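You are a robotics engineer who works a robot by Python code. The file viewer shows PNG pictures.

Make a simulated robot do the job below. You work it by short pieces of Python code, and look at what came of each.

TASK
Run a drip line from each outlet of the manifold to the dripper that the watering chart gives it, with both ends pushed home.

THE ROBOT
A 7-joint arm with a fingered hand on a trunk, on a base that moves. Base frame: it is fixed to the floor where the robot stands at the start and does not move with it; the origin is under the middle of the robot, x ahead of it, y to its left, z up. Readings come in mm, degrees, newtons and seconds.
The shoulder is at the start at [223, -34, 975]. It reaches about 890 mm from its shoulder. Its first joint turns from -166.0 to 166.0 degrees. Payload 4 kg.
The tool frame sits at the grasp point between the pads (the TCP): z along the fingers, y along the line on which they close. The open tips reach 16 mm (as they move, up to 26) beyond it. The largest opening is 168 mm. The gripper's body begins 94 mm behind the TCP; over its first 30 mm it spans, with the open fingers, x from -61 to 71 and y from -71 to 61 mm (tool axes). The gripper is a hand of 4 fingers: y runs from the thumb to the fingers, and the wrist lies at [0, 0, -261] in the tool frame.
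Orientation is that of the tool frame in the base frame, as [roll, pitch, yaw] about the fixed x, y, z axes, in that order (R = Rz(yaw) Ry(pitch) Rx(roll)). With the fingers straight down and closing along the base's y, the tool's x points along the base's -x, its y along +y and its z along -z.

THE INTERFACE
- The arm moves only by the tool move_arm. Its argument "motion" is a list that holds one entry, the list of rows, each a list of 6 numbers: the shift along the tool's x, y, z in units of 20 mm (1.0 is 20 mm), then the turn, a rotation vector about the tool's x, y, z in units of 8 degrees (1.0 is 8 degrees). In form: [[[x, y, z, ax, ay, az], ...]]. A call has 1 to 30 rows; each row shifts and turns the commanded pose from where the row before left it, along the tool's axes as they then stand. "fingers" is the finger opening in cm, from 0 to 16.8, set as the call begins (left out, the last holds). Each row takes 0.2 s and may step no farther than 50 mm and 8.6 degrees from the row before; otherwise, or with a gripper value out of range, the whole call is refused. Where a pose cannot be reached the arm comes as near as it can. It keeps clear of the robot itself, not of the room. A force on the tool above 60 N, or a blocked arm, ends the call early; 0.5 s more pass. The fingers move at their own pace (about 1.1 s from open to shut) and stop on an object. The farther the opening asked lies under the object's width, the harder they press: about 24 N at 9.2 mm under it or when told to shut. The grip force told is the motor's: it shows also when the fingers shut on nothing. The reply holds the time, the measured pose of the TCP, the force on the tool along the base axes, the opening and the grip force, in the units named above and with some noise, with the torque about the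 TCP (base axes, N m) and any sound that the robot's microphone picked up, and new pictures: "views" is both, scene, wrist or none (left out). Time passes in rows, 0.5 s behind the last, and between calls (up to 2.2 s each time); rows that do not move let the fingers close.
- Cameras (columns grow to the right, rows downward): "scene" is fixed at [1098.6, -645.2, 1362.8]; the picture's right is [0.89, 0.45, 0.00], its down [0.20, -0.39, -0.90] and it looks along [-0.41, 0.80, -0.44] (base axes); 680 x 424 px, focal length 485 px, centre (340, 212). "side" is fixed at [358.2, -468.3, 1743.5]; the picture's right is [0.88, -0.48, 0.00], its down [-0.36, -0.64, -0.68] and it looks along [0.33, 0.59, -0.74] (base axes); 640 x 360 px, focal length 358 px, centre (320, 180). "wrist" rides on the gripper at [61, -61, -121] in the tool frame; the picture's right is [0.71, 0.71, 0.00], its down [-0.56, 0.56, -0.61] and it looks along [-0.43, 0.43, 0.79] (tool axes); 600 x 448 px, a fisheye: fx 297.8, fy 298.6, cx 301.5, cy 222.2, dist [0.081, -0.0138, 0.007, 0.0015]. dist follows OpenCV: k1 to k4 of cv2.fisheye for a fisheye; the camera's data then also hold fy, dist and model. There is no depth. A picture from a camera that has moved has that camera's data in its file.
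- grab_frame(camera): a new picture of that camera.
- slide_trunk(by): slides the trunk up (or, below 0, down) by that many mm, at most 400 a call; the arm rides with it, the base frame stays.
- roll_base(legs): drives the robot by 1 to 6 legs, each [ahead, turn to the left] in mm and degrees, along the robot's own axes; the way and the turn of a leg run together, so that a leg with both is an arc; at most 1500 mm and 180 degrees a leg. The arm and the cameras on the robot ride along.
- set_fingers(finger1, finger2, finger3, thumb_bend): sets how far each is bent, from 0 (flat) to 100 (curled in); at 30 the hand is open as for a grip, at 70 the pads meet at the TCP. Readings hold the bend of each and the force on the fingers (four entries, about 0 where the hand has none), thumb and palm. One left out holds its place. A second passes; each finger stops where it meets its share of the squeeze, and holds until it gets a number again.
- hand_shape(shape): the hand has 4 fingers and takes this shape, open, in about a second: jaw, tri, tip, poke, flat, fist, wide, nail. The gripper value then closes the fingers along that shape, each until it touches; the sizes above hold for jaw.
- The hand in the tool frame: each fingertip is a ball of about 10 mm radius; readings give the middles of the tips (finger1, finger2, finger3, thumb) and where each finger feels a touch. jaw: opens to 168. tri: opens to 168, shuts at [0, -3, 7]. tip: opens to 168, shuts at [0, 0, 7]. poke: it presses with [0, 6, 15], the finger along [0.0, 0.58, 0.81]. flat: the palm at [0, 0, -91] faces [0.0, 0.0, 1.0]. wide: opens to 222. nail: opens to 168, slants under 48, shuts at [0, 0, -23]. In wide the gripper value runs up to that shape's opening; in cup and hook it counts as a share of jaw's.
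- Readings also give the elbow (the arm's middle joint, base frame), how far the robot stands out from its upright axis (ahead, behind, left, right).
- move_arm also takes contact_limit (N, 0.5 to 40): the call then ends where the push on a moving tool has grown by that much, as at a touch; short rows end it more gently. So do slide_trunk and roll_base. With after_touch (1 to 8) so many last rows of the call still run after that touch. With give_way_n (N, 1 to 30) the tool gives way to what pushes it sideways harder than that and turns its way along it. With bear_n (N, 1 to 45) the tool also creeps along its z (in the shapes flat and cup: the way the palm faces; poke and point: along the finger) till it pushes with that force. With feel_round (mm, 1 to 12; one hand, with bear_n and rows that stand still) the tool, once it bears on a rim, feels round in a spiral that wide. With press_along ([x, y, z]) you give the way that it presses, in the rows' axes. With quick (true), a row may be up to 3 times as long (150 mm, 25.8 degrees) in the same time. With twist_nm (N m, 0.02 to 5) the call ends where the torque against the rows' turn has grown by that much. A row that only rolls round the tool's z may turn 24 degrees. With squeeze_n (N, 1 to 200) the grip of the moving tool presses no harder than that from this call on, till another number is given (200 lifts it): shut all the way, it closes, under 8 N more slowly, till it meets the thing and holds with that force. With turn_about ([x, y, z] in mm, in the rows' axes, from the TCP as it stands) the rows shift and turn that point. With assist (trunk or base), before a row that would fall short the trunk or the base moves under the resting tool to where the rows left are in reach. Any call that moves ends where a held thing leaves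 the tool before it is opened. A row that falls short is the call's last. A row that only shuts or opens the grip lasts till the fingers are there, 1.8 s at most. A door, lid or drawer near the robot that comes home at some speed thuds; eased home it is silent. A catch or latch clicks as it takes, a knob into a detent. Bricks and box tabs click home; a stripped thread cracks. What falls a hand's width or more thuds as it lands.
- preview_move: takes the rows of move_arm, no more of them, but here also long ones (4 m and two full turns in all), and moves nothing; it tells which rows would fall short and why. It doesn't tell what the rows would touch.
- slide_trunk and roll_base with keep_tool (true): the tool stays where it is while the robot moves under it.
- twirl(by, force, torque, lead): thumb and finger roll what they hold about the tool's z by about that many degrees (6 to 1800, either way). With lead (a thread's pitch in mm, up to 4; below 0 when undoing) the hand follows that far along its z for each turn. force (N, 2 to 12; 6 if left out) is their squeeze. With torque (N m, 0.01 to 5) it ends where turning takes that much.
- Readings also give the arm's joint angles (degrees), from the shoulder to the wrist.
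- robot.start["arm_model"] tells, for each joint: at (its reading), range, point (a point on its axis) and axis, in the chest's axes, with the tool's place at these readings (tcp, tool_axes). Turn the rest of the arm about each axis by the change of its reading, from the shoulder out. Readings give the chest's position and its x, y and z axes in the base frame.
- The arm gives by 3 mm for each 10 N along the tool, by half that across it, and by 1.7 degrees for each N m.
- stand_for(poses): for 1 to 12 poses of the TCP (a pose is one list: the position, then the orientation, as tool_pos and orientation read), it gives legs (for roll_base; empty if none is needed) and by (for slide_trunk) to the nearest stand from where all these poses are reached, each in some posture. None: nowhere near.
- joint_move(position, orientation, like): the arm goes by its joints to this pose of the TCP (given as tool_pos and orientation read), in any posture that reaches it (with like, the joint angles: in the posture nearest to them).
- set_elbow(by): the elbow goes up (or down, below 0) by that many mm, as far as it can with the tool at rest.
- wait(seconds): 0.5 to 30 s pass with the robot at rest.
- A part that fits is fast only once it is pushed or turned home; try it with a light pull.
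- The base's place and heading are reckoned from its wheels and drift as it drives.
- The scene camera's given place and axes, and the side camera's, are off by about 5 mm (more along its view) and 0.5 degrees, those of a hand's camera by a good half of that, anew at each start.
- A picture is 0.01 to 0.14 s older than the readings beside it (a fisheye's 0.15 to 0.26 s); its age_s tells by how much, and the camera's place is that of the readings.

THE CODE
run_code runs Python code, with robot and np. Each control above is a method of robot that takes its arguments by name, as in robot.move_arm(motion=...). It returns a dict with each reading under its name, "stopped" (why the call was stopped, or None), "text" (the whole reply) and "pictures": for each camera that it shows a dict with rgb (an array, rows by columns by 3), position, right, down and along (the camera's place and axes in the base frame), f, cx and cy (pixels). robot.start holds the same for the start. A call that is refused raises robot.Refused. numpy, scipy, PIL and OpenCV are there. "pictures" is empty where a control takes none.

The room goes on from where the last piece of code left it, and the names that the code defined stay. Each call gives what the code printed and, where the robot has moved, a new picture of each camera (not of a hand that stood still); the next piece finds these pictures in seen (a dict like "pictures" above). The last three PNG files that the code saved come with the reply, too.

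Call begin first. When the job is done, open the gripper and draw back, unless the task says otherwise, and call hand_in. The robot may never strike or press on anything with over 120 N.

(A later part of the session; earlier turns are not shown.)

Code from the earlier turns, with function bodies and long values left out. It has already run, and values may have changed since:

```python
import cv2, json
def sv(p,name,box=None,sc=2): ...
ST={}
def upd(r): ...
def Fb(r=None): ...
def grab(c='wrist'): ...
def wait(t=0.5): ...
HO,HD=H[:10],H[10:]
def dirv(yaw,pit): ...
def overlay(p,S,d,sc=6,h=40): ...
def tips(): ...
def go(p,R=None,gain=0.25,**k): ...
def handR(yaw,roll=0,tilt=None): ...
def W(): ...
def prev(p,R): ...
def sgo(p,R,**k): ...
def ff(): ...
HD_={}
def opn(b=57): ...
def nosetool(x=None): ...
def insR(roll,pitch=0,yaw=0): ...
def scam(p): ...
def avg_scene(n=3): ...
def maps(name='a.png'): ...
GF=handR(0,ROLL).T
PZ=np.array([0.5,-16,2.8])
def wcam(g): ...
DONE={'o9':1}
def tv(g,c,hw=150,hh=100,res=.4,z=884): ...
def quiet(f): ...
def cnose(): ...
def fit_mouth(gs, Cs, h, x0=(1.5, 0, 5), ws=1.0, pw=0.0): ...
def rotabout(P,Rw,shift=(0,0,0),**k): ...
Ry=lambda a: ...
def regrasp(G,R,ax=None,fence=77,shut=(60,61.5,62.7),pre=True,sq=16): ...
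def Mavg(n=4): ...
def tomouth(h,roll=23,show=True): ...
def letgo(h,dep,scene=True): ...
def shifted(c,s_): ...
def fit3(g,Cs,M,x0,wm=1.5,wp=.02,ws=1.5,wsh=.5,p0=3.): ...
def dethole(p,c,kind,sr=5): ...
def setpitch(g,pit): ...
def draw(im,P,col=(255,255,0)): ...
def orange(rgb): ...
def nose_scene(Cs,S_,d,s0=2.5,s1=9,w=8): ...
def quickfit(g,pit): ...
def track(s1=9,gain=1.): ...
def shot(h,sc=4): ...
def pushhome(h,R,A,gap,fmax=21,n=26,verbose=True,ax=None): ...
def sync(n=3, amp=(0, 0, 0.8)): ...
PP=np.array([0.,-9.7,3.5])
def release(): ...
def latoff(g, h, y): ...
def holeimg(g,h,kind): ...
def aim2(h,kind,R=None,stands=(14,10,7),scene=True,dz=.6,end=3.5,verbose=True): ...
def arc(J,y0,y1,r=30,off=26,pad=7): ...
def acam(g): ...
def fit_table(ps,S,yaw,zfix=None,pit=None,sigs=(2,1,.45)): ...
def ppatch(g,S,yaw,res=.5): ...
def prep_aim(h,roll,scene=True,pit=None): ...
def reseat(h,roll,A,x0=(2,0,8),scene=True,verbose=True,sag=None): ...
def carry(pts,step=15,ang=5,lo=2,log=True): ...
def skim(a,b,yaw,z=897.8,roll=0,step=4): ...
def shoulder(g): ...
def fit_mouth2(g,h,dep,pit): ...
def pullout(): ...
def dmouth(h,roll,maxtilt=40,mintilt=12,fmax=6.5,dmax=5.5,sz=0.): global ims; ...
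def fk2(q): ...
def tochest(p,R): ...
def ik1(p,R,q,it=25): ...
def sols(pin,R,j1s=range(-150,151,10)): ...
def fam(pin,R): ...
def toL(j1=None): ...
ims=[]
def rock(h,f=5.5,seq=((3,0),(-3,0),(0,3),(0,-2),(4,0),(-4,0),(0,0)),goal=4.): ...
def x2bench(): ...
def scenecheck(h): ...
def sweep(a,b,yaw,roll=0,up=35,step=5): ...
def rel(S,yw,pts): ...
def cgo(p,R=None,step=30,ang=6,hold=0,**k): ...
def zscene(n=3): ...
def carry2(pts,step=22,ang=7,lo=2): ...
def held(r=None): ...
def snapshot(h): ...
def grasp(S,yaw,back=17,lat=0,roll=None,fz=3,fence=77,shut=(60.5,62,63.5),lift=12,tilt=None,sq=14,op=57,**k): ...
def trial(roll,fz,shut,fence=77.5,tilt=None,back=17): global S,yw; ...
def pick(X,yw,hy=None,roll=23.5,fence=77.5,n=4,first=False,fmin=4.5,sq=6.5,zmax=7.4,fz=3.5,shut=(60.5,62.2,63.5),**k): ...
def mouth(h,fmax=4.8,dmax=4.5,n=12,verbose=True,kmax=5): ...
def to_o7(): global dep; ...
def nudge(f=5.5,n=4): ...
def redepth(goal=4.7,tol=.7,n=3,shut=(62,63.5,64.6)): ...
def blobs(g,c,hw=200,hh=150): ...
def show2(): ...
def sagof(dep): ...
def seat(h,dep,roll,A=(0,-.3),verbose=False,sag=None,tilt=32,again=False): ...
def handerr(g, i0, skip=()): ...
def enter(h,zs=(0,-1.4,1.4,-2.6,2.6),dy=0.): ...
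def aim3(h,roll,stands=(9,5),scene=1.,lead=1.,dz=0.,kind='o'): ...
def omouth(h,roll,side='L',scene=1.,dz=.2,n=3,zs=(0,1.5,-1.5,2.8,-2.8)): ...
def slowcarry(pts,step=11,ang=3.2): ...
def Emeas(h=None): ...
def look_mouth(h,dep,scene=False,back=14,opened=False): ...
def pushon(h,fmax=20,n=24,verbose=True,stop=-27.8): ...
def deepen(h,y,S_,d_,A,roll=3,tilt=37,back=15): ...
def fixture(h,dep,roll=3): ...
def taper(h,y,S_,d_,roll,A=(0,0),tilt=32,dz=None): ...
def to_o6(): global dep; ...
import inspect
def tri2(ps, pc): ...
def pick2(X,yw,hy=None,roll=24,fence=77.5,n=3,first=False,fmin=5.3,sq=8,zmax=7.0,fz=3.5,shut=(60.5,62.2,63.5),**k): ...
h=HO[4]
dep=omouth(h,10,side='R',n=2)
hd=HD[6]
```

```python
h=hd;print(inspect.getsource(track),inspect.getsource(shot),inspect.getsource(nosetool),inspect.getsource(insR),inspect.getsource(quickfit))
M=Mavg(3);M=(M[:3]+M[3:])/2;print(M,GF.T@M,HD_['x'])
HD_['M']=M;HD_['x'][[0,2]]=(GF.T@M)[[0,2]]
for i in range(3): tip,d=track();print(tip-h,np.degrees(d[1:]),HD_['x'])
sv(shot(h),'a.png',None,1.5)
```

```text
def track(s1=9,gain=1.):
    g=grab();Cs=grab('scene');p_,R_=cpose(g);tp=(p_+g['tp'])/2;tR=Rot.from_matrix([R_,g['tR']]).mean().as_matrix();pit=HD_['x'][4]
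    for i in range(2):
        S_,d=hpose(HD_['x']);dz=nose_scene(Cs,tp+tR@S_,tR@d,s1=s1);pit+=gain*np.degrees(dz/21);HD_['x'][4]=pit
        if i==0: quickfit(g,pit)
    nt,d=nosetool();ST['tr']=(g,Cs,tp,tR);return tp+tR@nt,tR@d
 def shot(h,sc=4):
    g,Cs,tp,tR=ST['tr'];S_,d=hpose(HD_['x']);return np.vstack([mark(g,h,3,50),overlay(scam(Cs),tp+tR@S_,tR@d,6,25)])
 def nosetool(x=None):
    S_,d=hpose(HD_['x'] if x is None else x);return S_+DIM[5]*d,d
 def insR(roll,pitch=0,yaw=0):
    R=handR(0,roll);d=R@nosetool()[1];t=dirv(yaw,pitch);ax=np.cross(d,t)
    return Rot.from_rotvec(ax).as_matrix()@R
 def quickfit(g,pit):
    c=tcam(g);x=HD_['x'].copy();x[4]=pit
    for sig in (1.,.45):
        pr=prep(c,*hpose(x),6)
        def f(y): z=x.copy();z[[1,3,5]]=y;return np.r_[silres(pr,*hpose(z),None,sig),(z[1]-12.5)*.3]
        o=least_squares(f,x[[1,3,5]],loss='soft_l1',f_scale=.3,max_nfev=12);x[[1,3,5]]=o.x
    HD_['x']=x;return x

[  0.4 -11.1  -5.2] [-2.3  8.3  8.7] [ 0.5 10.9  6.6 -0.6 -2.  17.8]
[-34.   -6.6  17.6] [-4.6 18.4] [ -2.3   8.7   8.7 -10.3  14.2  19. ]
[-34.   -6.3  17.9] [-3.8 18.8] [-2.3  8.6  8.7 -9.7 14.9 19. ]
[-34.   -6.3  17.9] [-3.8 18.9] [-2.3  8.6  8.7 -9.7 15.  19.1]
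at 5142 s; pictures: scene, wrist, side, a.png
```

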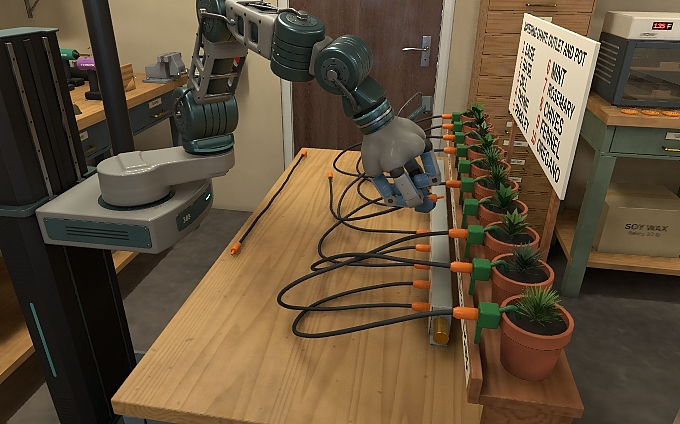

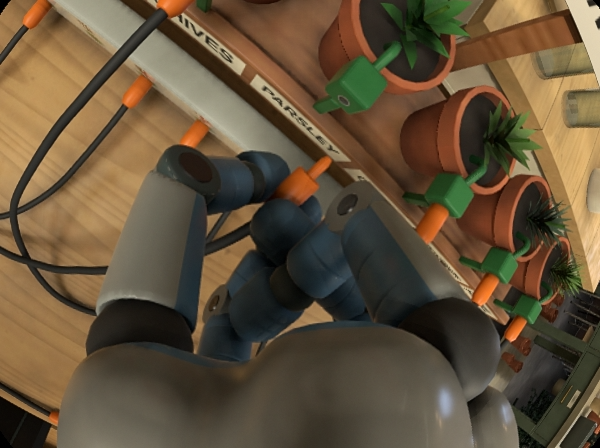

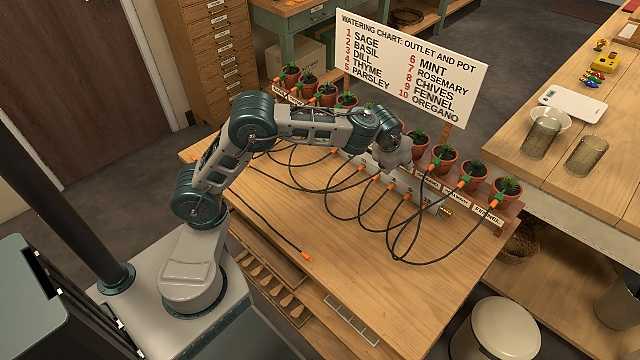

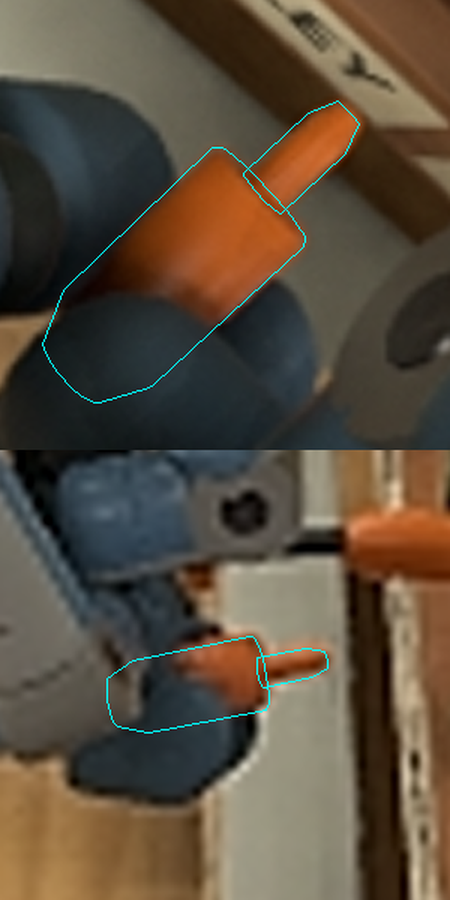

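```python
dep=dmouth(h,2,dmax=7);sv(np.hstack(ims),'a.png',None,1);print(dep)
```

```text
  x [-2.5  8.6  9.  -9.7 14.1 19.3] tilt 13.5 every row is in reach
  tip [-12.3   0.1   0.9] [0.7 1.6] pit 15.5 hole -1 [-0.4 -2.4] (7.2, 7.1) [  0.4 -10.9  -6.2]
  tip [-5.3  0.3  1.4] [1.1 3.7] pit 17.5 hole -1 [-0.2  3.1] (7.2, 7.2) [  0.2 -11.2  -5.3]
  tip [-2.2  0.6 -0.9] [0.8 1.8] pit 15.6 hole -1 [-0.1 -2.9] (7.1, 7.1) [  0.6 -11.3  -5.8]
  mouth 1.3/1.4/+0.8/-0.8(+0.0) 1.2/3.2/+0.6/-0.9(+0.0) 1.3/4.2/-0.1/-0.7(+0.8) 2.5/3.6/-0.8/-0.6(-0.6) 3.8/3.3/+0.2/-0.8(+1.5) 3.8/4.8/+0.7/-0.4(-1.2) 3.7/7.1/+1.5/-2.1(+2.0) | lat [0.4 0.3] slip 1.1 F [-5.7  1.4 -1. ] (6.6, 7.8)
3.707957786203173
at 5152 s; pictures: scene, wrist, side, a.png
```

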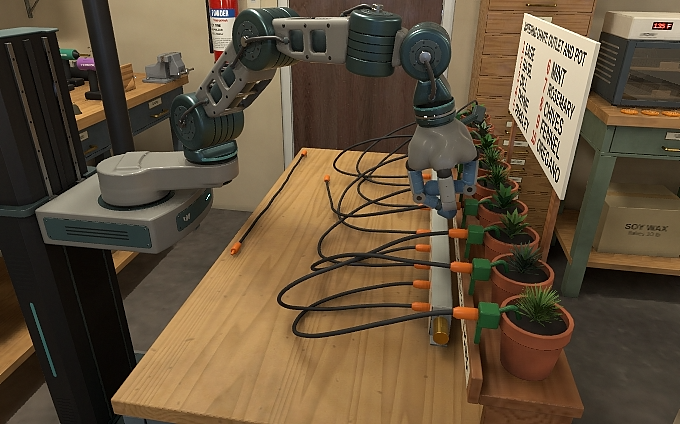

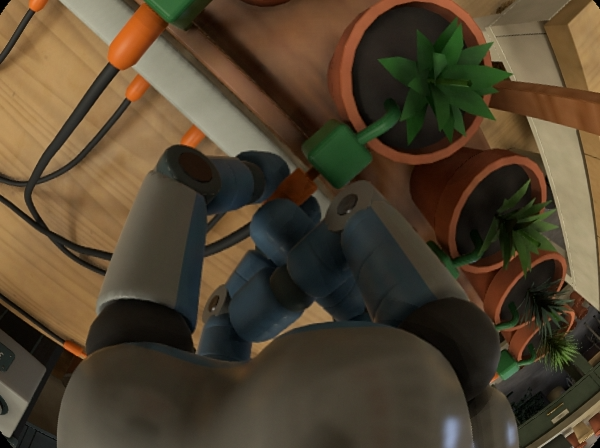

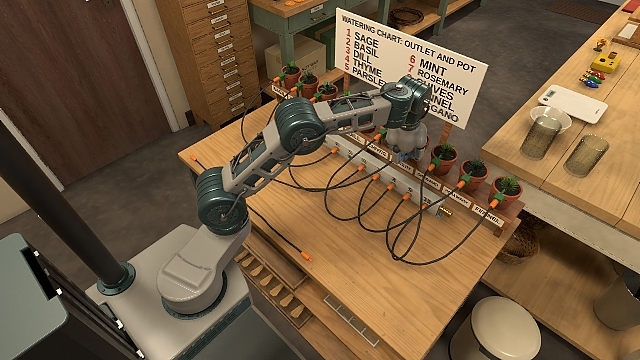

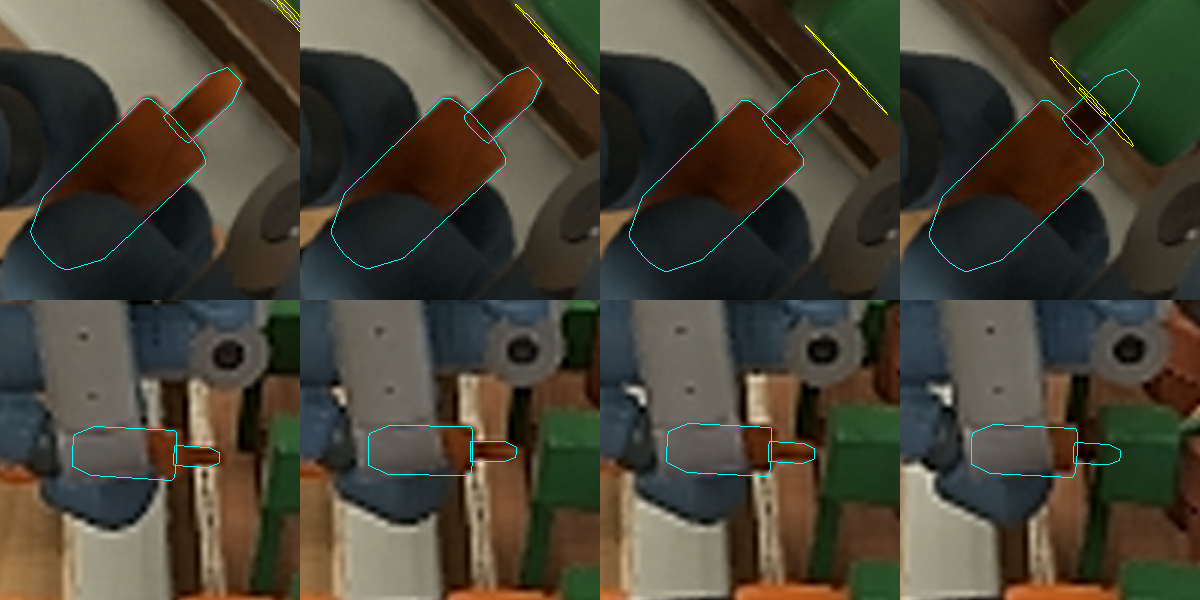

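```python
dep2=mouth(h,fmax=7.5,dmax=7,n=8,kmax=7);g=grab();ST['tr']=(g,grab('scene'),g['tp'],g['tR']);a_=shot(h)
Cs=scam(avg_scene(3));sv(np.hstack([a_,cv2.resize(overlay(Cs,h,dirv(0,0),8,25),(600,600))]),'a.png',None,1);print(dep2,Mavg(2))
```

```text
STOPPED stopped in row 3: the held thing left the tool; the commanded pose is now the measured one
  mouth 5.4/4.9/+0.7/-0.8(+0.8) 4.4/7.8/+0.5/-1.1(-0.6) 4.7/6.4/+1.3/-1.9(+1.5) 5.4/5.1/+1.0/-0.5(-1.2) 5.2/7.3/+1.2/-1.9(+2.0) 8.2/0.6/-0.5/-0.7(+0.0) | lat [2.6 0.1] slip 2.2 F [-0.6 -0.5 -0.7] (2.4, 0.6)
8.219592189546828 [  0.4  -5.2 -10.8   0.1 -17.6  -3.9]
at 5157 s; pictures: scene, wrist, side, a.png
```

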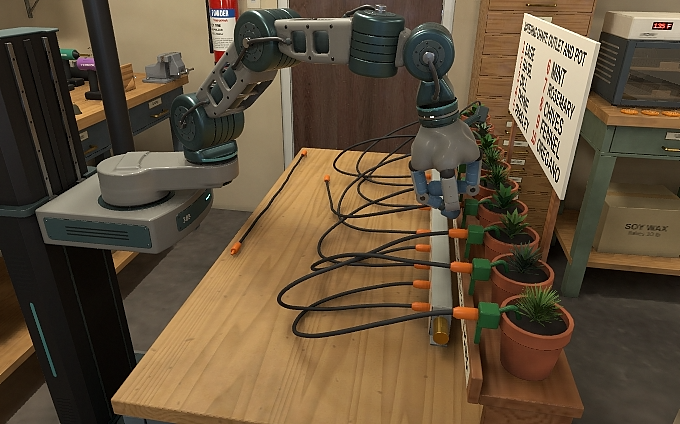

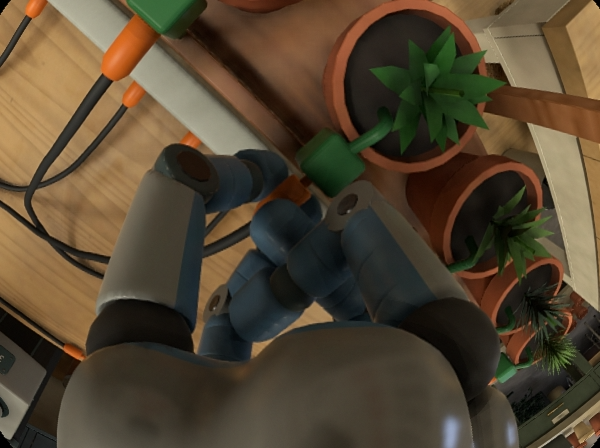

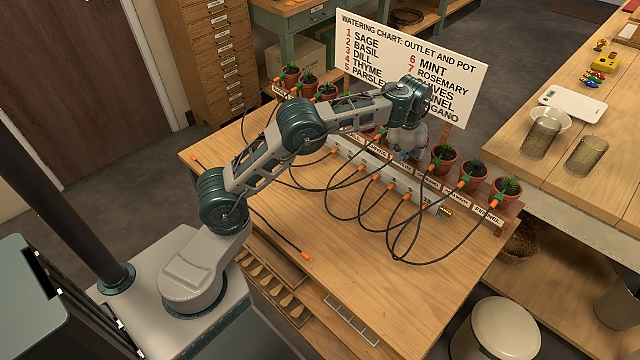

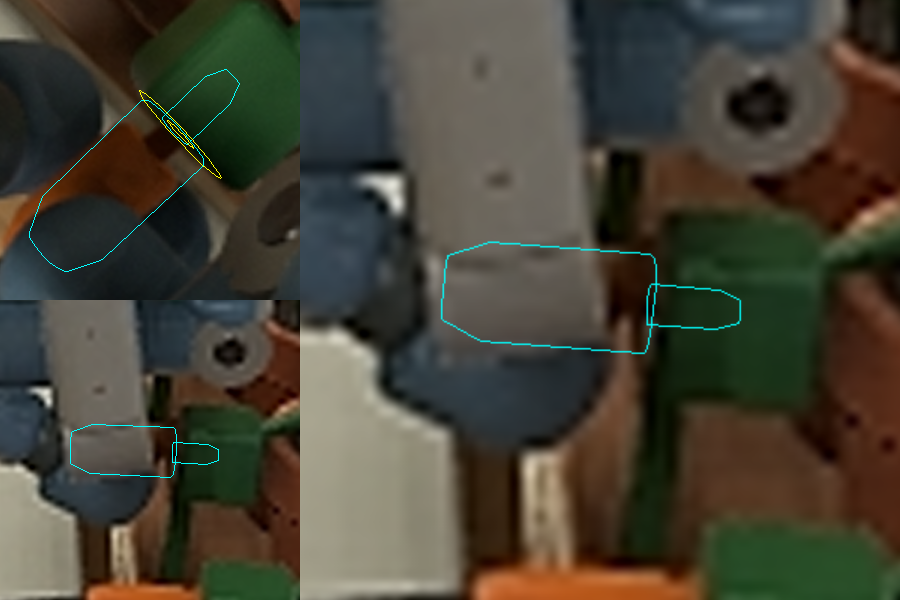

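```python
print(ST['cp'],ST['p'],Fb())
opn(57);print(ff(),Fb())
cgo(ST['cp']+ST['cR']@[0,3.5,0],step=2,hold=1);print(ff(),Fb())
cgo(ST['cp']+ST['cR']@[0,0,-9]+[-3,0,0],step=3,hold=1);print(ff(),Fb())
R_=handR(0,4,32);cgo(h+[-42,-1,4]-R_@(PP+[0,-4,0]),R_,step=4,ang=4,hold=2);print(ff(),Fb())
g=grab();Cs=scam(avg_scene(2));sv(np.hstack([cv2.resize(overlay(wcam(g),h,dirv(0,0),5,45),(500,500)),cv2.resize(overlay(Cs,h,dirv(0,0),8,25),(500,500))]),'a.png',None,1)
```

```text
[ 929.8 -195.  1010.6] [ 929.8 -194.9 1010.6] [-0.5 -0.3 -1.1]
(2.2, 0.0) [-0.5 -1.2 -0.6]
(0.0, 0.0) [ 0.1 -0.1  0.2]
(0.1, 0.0) [ 0.4 -0.4 -0.7]
(0.0, 0.0) [-0.1 -0.2  0.2]
at 5163 s; pictures: scene, wrist, side, a.png
```

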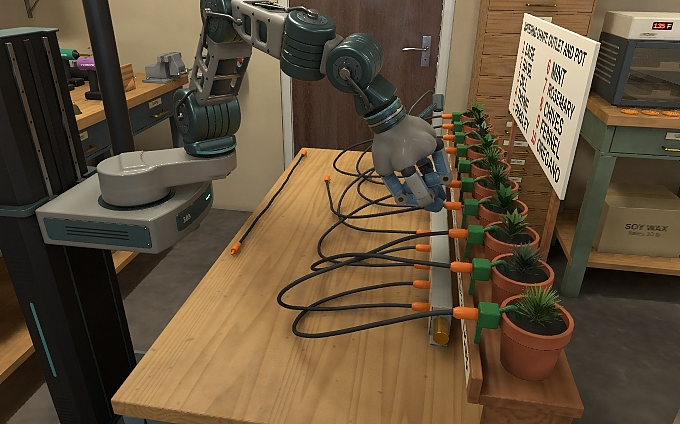

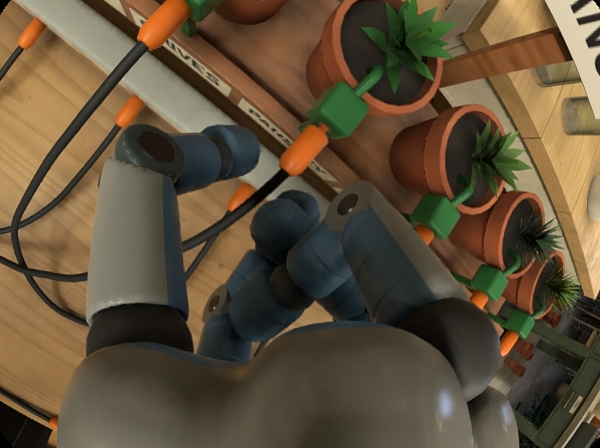

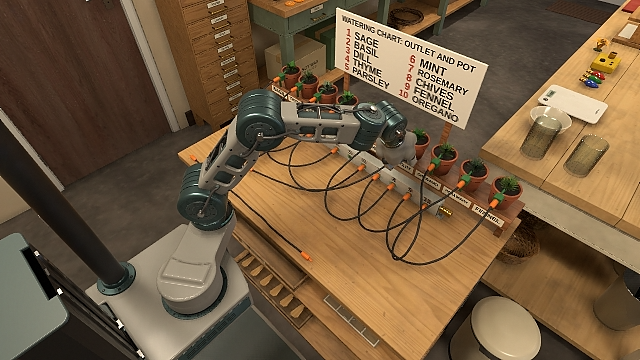

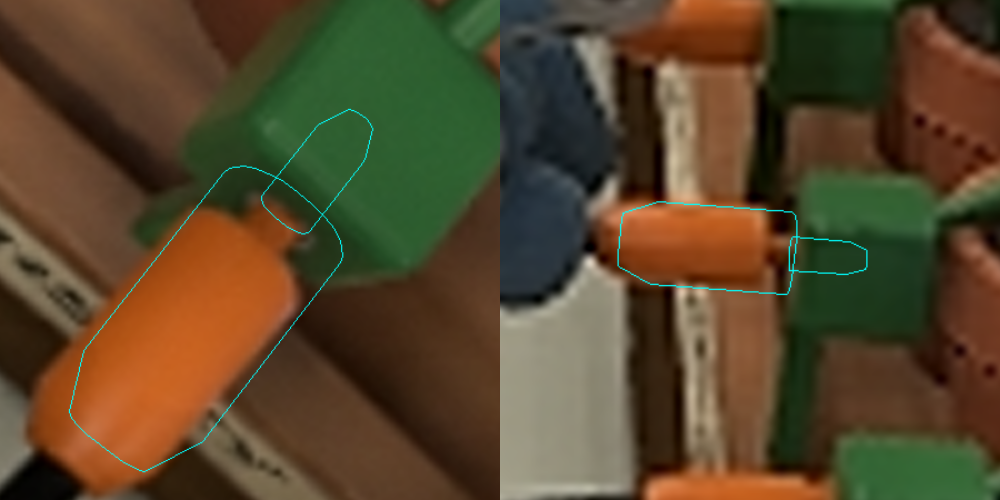

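```python
seat(h,7.,4,again=True);show2()
```

```text
in mouth [ 8.8 -3.3  1.5  0.7  4.1] E [ 0.1  0.4 -0.1]
  gripped dz -2.3 [-2.8 -0.3  0. ] (6.8, 6.5) [  5.   -5.4  -1.3   5.1 -12.8   5. ] tz 3.379589292016525
  level 3.4 [-2.4  0.6  0.3] (3.2, 5.5) [[4.7, -6.8, -3.2], [5.1, -14.6, 2.8]]
  travel guard
  end: at [-29.6  -1.5  -5.7] F [-16.8   1.2  -1.1] steps 7 from -34.2 touch [[5.8, -6.0, -2.7], [2.9, -15.1, -1.8]] (9.7, 18.3)
at 5184 s; pictures: scene, wrist, side, a.png
```

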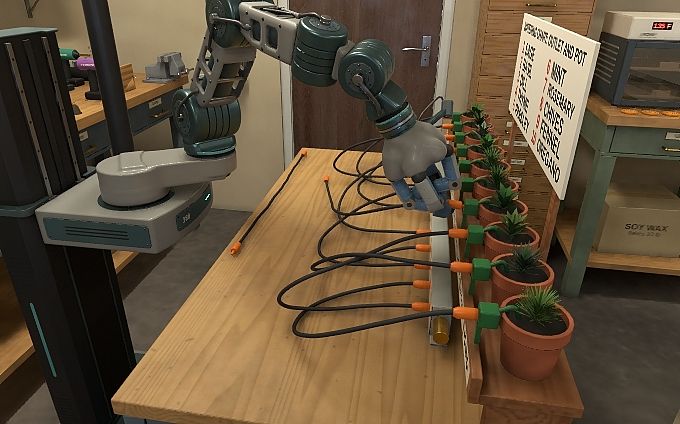

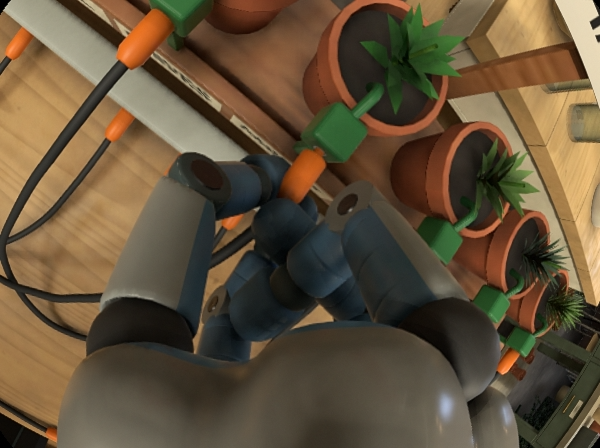

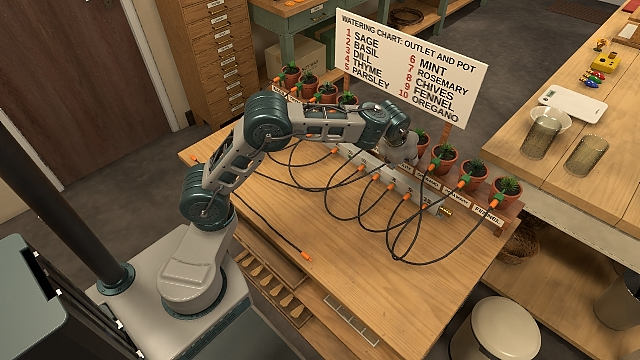

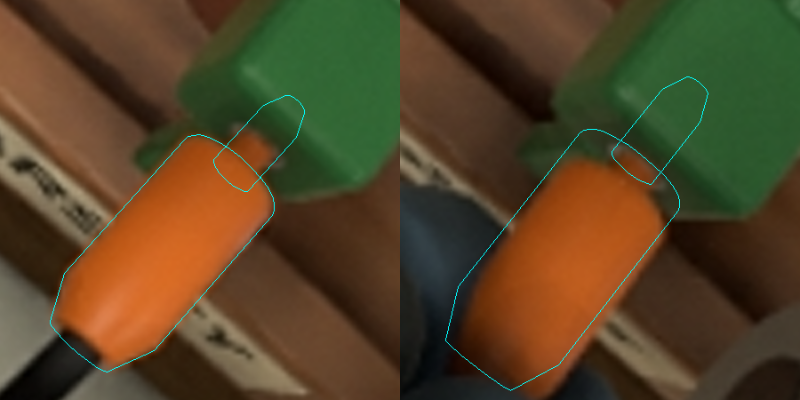

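```python
print(ST['L'].round(1))
seat(h,8.8,6,A=(0,1.0),again=True);show2();print(ST['L'].round(1))
```

```text
[[ -5.8   2.1   0.  -34.2  -1.1  -3.3]
 [ -7.4   0.6   0.2 -32.1  -1.6  -6.6]
 [-10.8   2.    0.2 -31.2   0.   -5. ]
 [-14.4   2.7  -0.1 -31.1  -1.6  -4.8]
 [-18.    1.4  -0.1 -31.5  -2.   -6.7]
 [-16.4   0.   -1.5 -28.2  -1.   -5.9]
 [-18.3   0.8  -2.8 -27.7  -1.5  -5.6]]
  in mouth [ 8.  -4.5  1.5  0.2  0.3] E [ 0.7 -0.3 -0.5]
  gripped dz -2.3 [-3.2  0.2 -0.5] (6.1, 5.4) [  4.8  -5.3   2.3   5.  -12.8   6.8] tz 1.9642007911269543
  level 1.5 [-5.4  1.  -1.6] (4.8, 6.3) [[4.7, -4.5, 1.5], [4.7, -12.7, 6.8]]
  lost the plug
  end: at [-35.6  -1.   -1.6] F [-7.7  1.1 -2.2] steps 1 from -35.6 touch [[1.7, -4.6, -7.8], [5.4, -15.0, 7.2]] (1.4, 4.1)
[[ -7.7   1.1  -2.2 -35.6  -1.   -1.6]]
at 5200 s; pictures: scene, wrist, side, a.png
```

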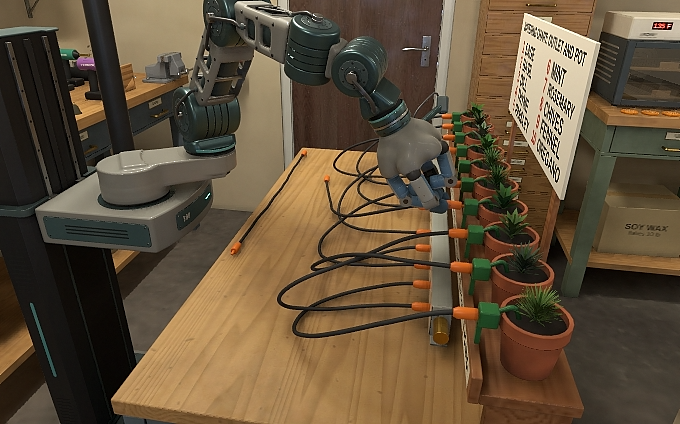

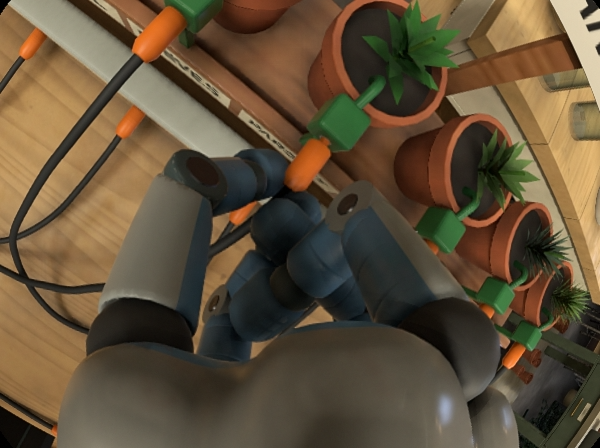

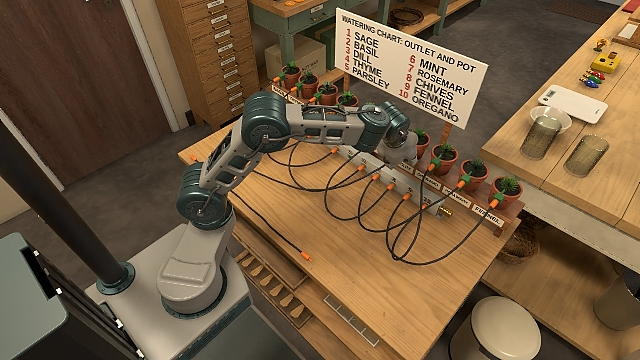

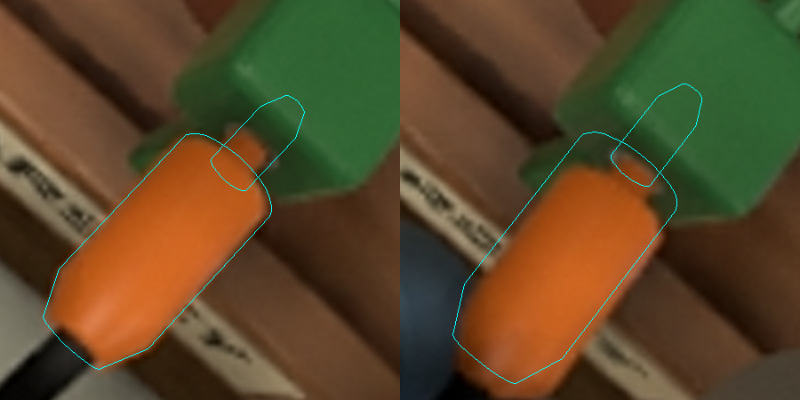

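```python
wait(.6);print(ST['r']['text']);print(Fb(),ST['E'],ST['cp']+ST['cR']@PP-h,ST['p']+ST['R']@PP-h)
Cs=scam(avg_scene(3));sv(cv2.resize(overlay(Cs,h,dirv(0,0),8,45),(720,720)),'a.png',None,1)
```

```text
time: 5200.5
tool_pos: [927.8, 76.3, 1018.5]
orientation: [-173.3, -31.6, 13.4]
contact_force: [-5.1, -0.4, -0.5]
mean force: [-5.11, -0.24, -1.81]
moment: [0.01, 0.03, 0.07]
gripper_width: 55.1
grip_force: 6.0
shape: fingers
bend: [100.0, 86.0, 76.0, 69.0]
finger forces: [0.0, 0.1, 4.5, 0.0, 7.7, 0.1]
fingertips: [[-22.9, -1.1, -53.0], [0.3, -14.0, -24.7], [2.6, 0.0, -4.2], [-0.5, -19.0, 10.0]]
touch: [-, -, [4.0, -6.3, 0.3], [5.0, -13.8, 7.5]]
joint angles: [-33.7, 75.6, 33.0, 75.3, -34.8, 44.1, 81.1]
elbow: [538.6, 83.6, 1290.6]
trunk travel left (down, up): [-572.0, 18.0]
robot x, y, heading: [220.1, 6.3, 17.4]
stands out: [717.0, 258.0, 267.0, 267.0]
chest position: [220.6, 9.3, 1091.1]
chest axes: [[0.9526, 0.3042, 0.0003], [-0.3042, 0.9526, -0.0002], [-0.0003, 0.0001, 1.0]]
[-5.   1.2 -1.8] [ 0.7 -0.3 -0.5] [-33.3  -0.1  -0.2] [-35.2   1.   -1.2]
at 5201 s; pictures: scene, wrist, side, a.png
```

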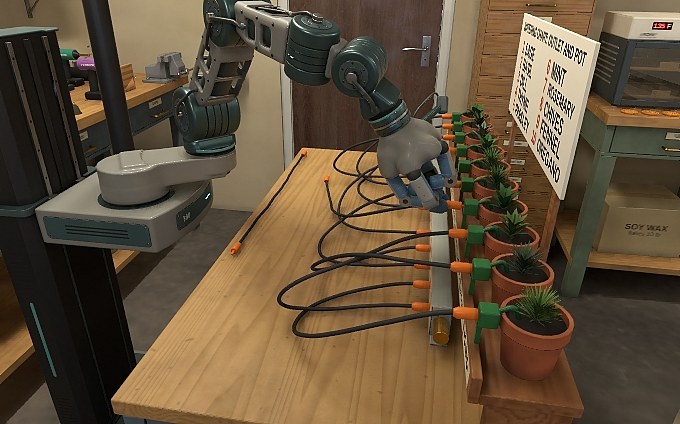

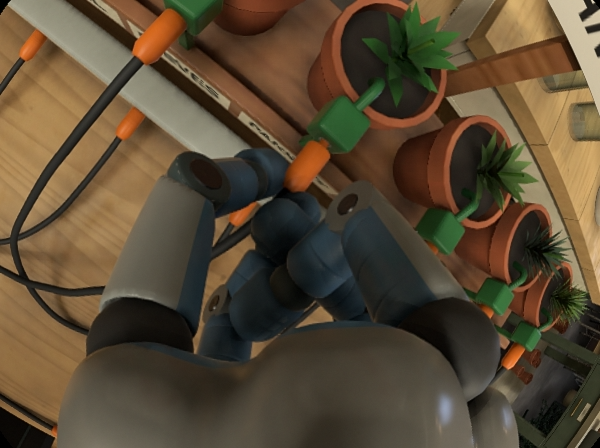

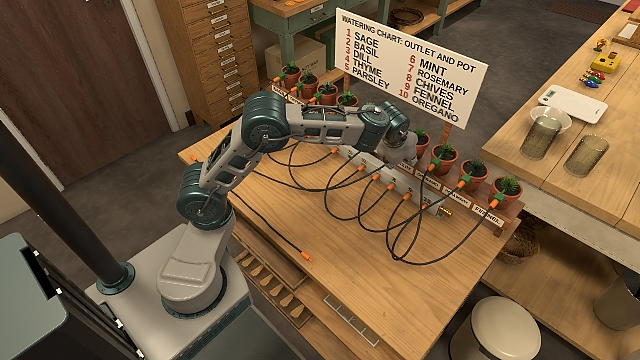

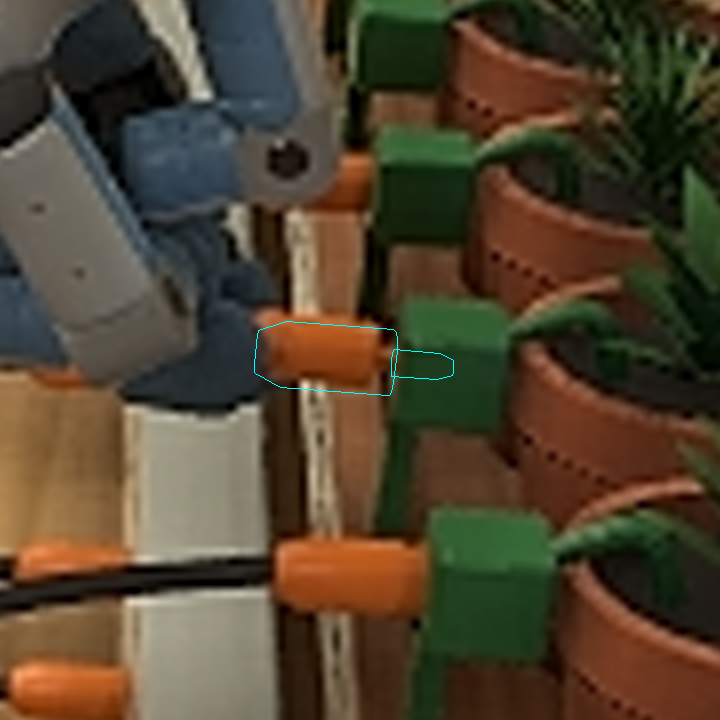

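```python
cgo(ST['cp']+[0,.3,-1.5],hold=2);print(Fb(),ff(),ST['r']['touch'][2:])
L=pushon(h,fmax=21,verbose=True);g=grab();ST['ims']+=[overlay(wcam(g),h,dirv(0,0),5,45)];show2()
```

```text
[-3.4  1.  -1.2] (4.9, 6.8) [[3.8, -6.1, -3.1], [4.6, -14.1, 5.9]]
   [-34.6  -1.   -2.4] F [-7.3  0.9 -2.4] (10.6, 11.7) [  4.8 -10.1   2.3] []
   [-32.5   1.   -2.8] F [-10.9   1.6  -2.1] (14.5, 16.1) [  4.9 -10.2   1.6] []
   [-31.1   0.8  -3.1] F [-11.6   0.9  -2.8] (14.3, 14.3) [ 4.3 -9.8  1. ] []
   [-29.4  -0.7  -4.3] F [-15.5   1.6  -2.8] (14.9, 16.0) [ 4.8 -9.9  0.9] []
   [-29.3  -0.9  -5.3] F [-17.6   1.4  -1.7] (16.4, 15.3) [  5.1 -10.3   0.7] []
   [-29.1  -0.7  -4.8] F [-19.6  -0.   -2.5] (17.2, 17.8) [  4.  -10.1   2. ] []
   [-29.    0.2  -4.7] F [-19.7   1.1  -3.4] (16.3, 19.4) [  4.2 -10.    2.4] []
   [-28.9  -0.1  -5. ] F [-22.5   2.6  -2.3] (15.7, 19.1) [  4.7 -10.1   1.7] []
   [-29.    0.1  -5.2] F [-22.4   1.8  -2.1] (15.7, 17.8) [ 4.9 -9.8  1.4] []
   [-29.    0.2  -5.1] F [-19.4   0.   -3. ] (16.7, 18.0) [  4.6 -10.6   1.5] []
   [-29.1   0.2  -4.9] F [-20.1   1.5  -4.6] (16.4, 19.3) [  4.6 -10.3   1.8] []
  end: at [-29.    0.1  -5. ] F [-21.1   1.5  -3. ] steps 11 from -34.6 touch [[4.6, -6.8, -1.8], [4.6, -13.9, 5.4]] (16.4, 19.3)
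at 5211 s; pictures: scene, wrist, side, a.png
```

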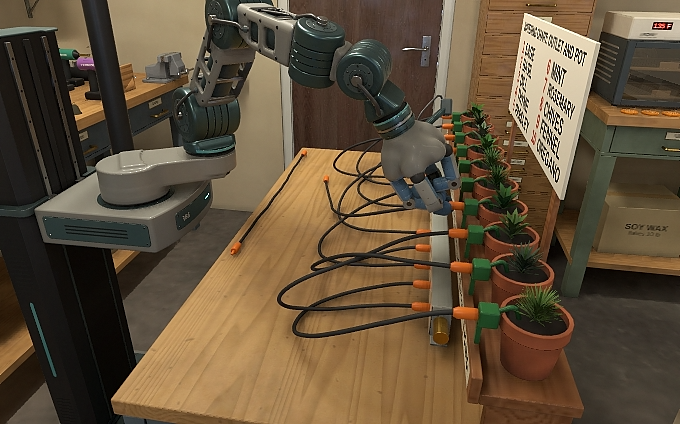

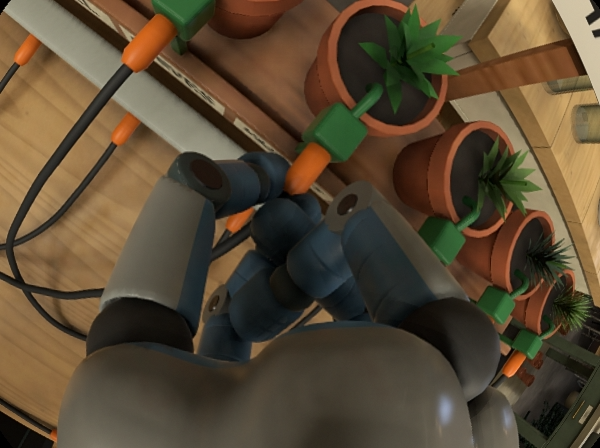

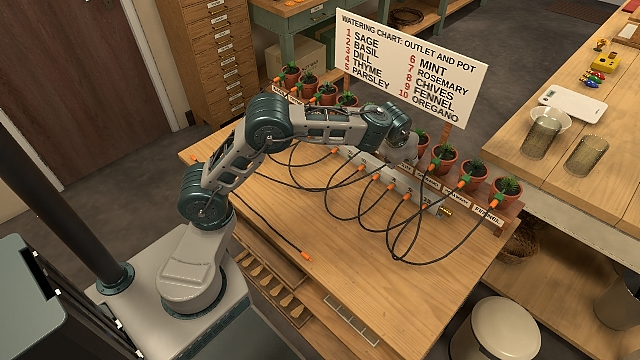

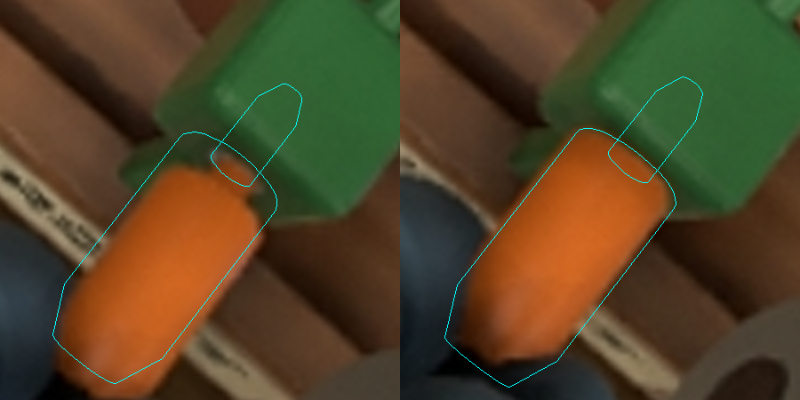

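```python
DONE['d7']=1;release()
go(ST['cp']+[-20,0,55]);sgo([760,100,1130],handR(10,15))
sgo([760,420,1130],handR(10,15));Cs,Ss=maps('a.png');print(ST['r']['joint angles'])
Cs=scam(avg_scene(3));sv(np.hstack([cv2.resize(x,(400,400)) for x in (overlay(Cs,h,dirv(0,0),8,20),overlay(Cs,HD[5],dirv(0,0),8,20),overlay(Cs,HD[7],dirv(0,0),8,20))]),'b.png',None,1)
```

```text
[-78.0, 46.6, 16.5, 77.2, -1.5, 53.0, 118.0]
at 5222 s; pictures: scene, wrist, side, a.png, b.png
```

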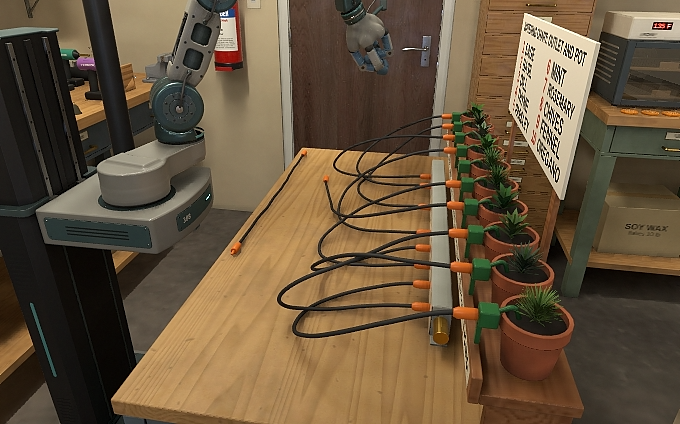

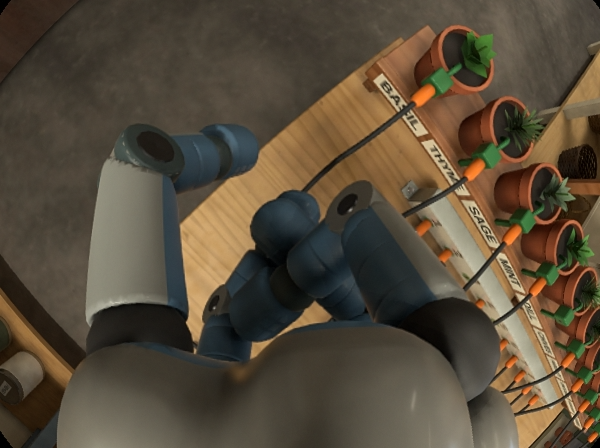

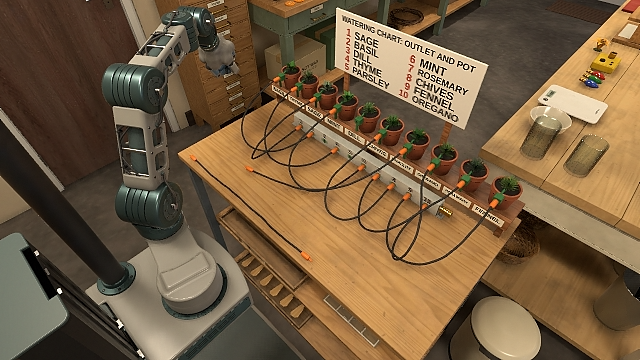

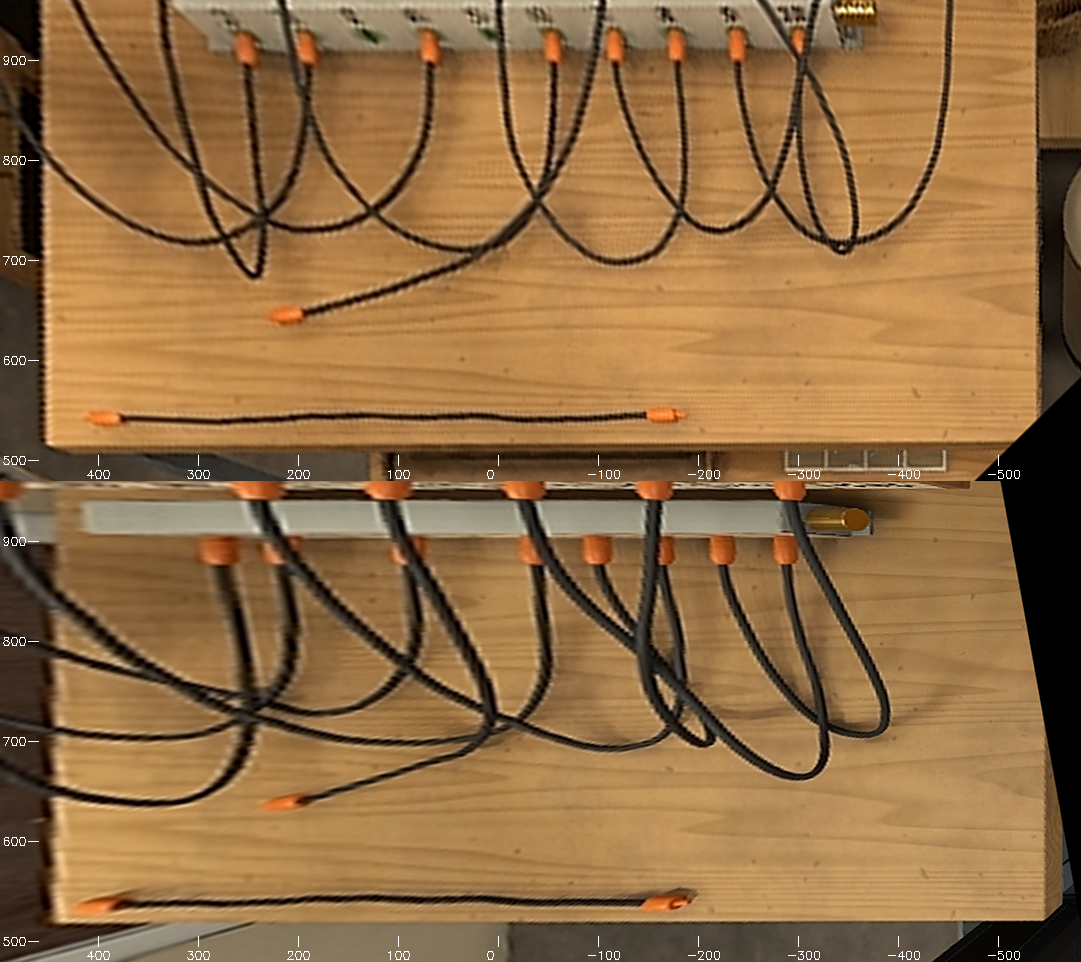

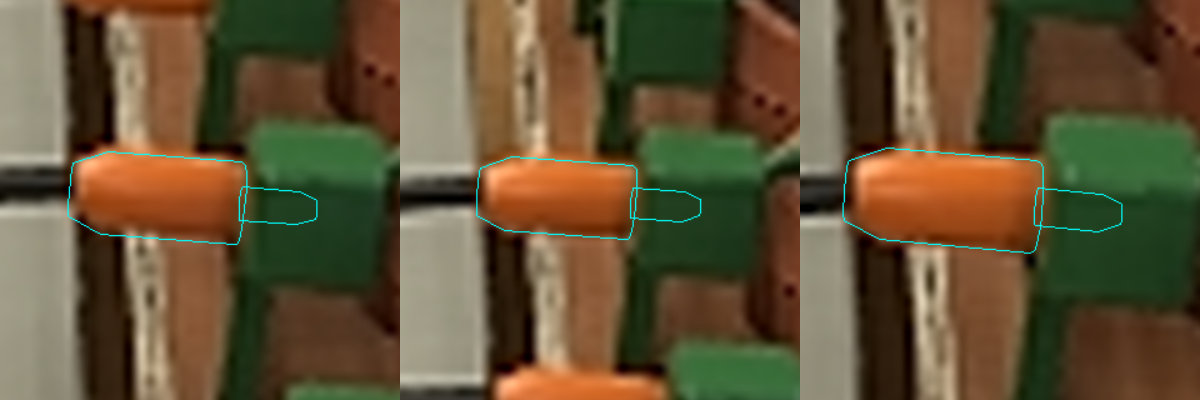

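```python
def sweepz(a,b,yaw,roll=0,z=893.,up=45,step=5):
    R=handR(yaw,roll);t=tips()[3]
    sgo(np.r_[a,935]-R@t+R@PZ,R);go(np.r_[a,900]-R@t,R);r=quiet(lambda:go(np.r_[a,z]-R@t,R,step=2,contact_limit=1.5,gain=0));zc=(ST['cp']+R@t)[2]+(.3 if r['stopped'] else 0);print('thumb',W()[1].round(1),round(zc,1),r['stopped'] is not None)
    for q in list(np.atleast_2d(b))+[None]:
        T=np.r_[q,zc]-R@t if q is not None else ST['cp']+[0,0,up]
        for i in range(3):
            r=quiet(lambda:cgo(T,R,step=step if q is not None else 15))
            if not r['stopped']: break
            if 'held thing' not in r['stopped']: raise Exception(r['stopped'])
t_=tips()[3]
for yw_ in (-70,-55,60,80):
    R_=handR(yw_,-5)
    print(yw_,[(round(fam(np.array(q_)-R_@t_+R_@PZ,R_)[1][0]),round(fam(np.array(q_)-R_@t_+R_@PZ,R_)[0][0])) for q_ in ([522,-110,892],[600,-110,892],[522,60,892],[570,60,892])])
```

```text
-70 [(9, -20), (21, -6), (9, -20), (15, -16)]
-55 [(3, -18), (15, -2), (14, -21), (25, -10)]
60 [(12, 20), (23, 28), (0, 6), (8, 15)]
80 [(18, 26), (29, 38), (9, 14), (18, 24)]
at 5222 s; pictures: none, as the robot has not moved
```

```python
sgo([720,100,1130],handR(0,15));sgo([620,-60,1090],handR(-50,5));sgo([560,-110,985],handR(-68,-5));print(ST['r']['joint angles'])
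sweepz([522,-105],[[592,-105]],-68,roll=-5,z=892.5)
sgo([540,30,950],handR(-55,-5));print(ST['r']['joint angles'])
Cs=scam(grab('scene'));sv(tv(Cs,[620,60],400,130,.7),'a.png',None,1)
```

```text
[-70.7, 85.8, -15.4, 142.9, 32.3, 33.1, 119.8]
thumb [ 523.7 -105.5  891.4] 892.8 True
[-109.8, 91.0, 0.9, 135.5, 37.6, 33.6, 139.5]
at 5239 s; pictures: scene, wrist, side, a.png
```

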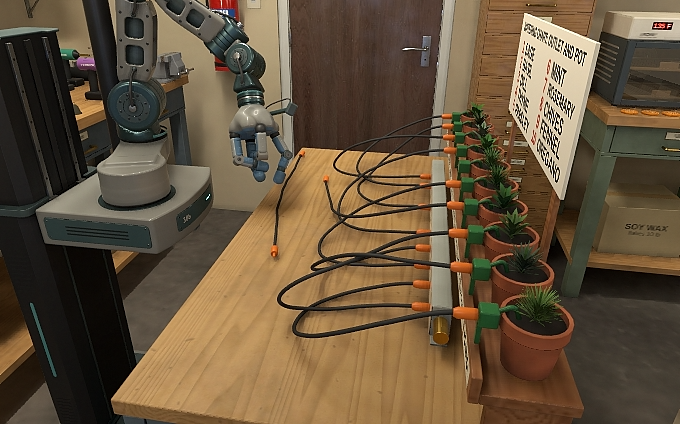

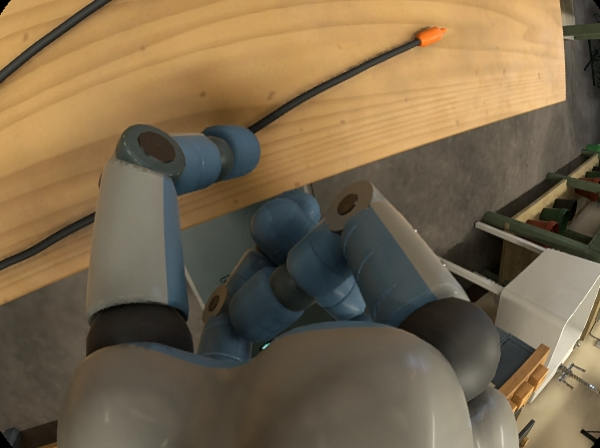

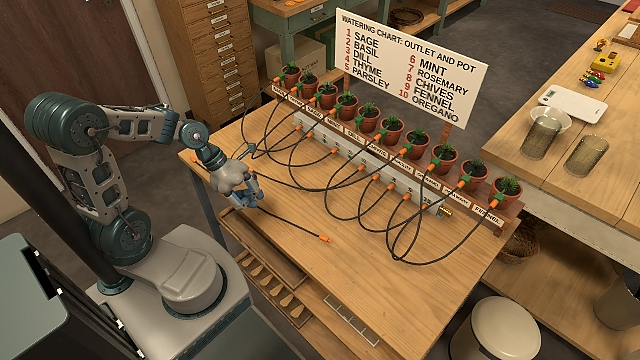

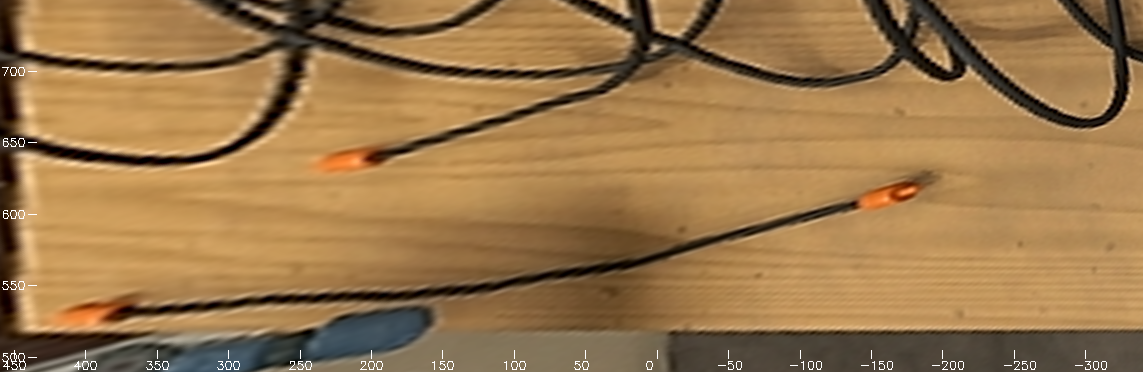

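```python
print(prev(np.array([620,0,1060.]),handR(-30,5))[:80])
sgo([620,0,1060],handR(-30,5));sgo([720,100,1130],handR(10,15));print(ST['r']['joint angles'])
sgo([620,280,1090],handR(70,10));sgo([560,300,985],handR(80,10));print(ST['r']['joint angles'])
wait(.5);g=grab();print(blobs(g,[560,390],70,50));sv(tv(g,[570,350],120,80,.25),'a.png',None,1)
```

```text
would fall short: row 1, 2, 3 (row 1: the arm would meet the robot's body; short
Traceback (most recent call last):
  File "code336", line 2, in <module>
    sgo([620,0,1060],handR(-30,5));sgo([720,100,1130],handR(10,15));print(ST['r']['joint angles'])
    ~~~^^^^^^^^^^^^^^^^^^^^^^^^^^^
  File "code43", line 8, in sgo
    if not t.startswith('every row'): raise Exception('reach: '+t)
                                      ^^^^^^^^^^^^^^^^^^^^^^^^^^^^
Exception: reach: would fall short: row 1, 2, 3 (row 1: the arm would meet the robot's body; short by 15.0 mm and 3.0 degrees; another posture of the arm reaches the last pose; with assist the robot looks for a place from which the rows are in reach)
at 5239 s; pictures: scene, wrist, side
```

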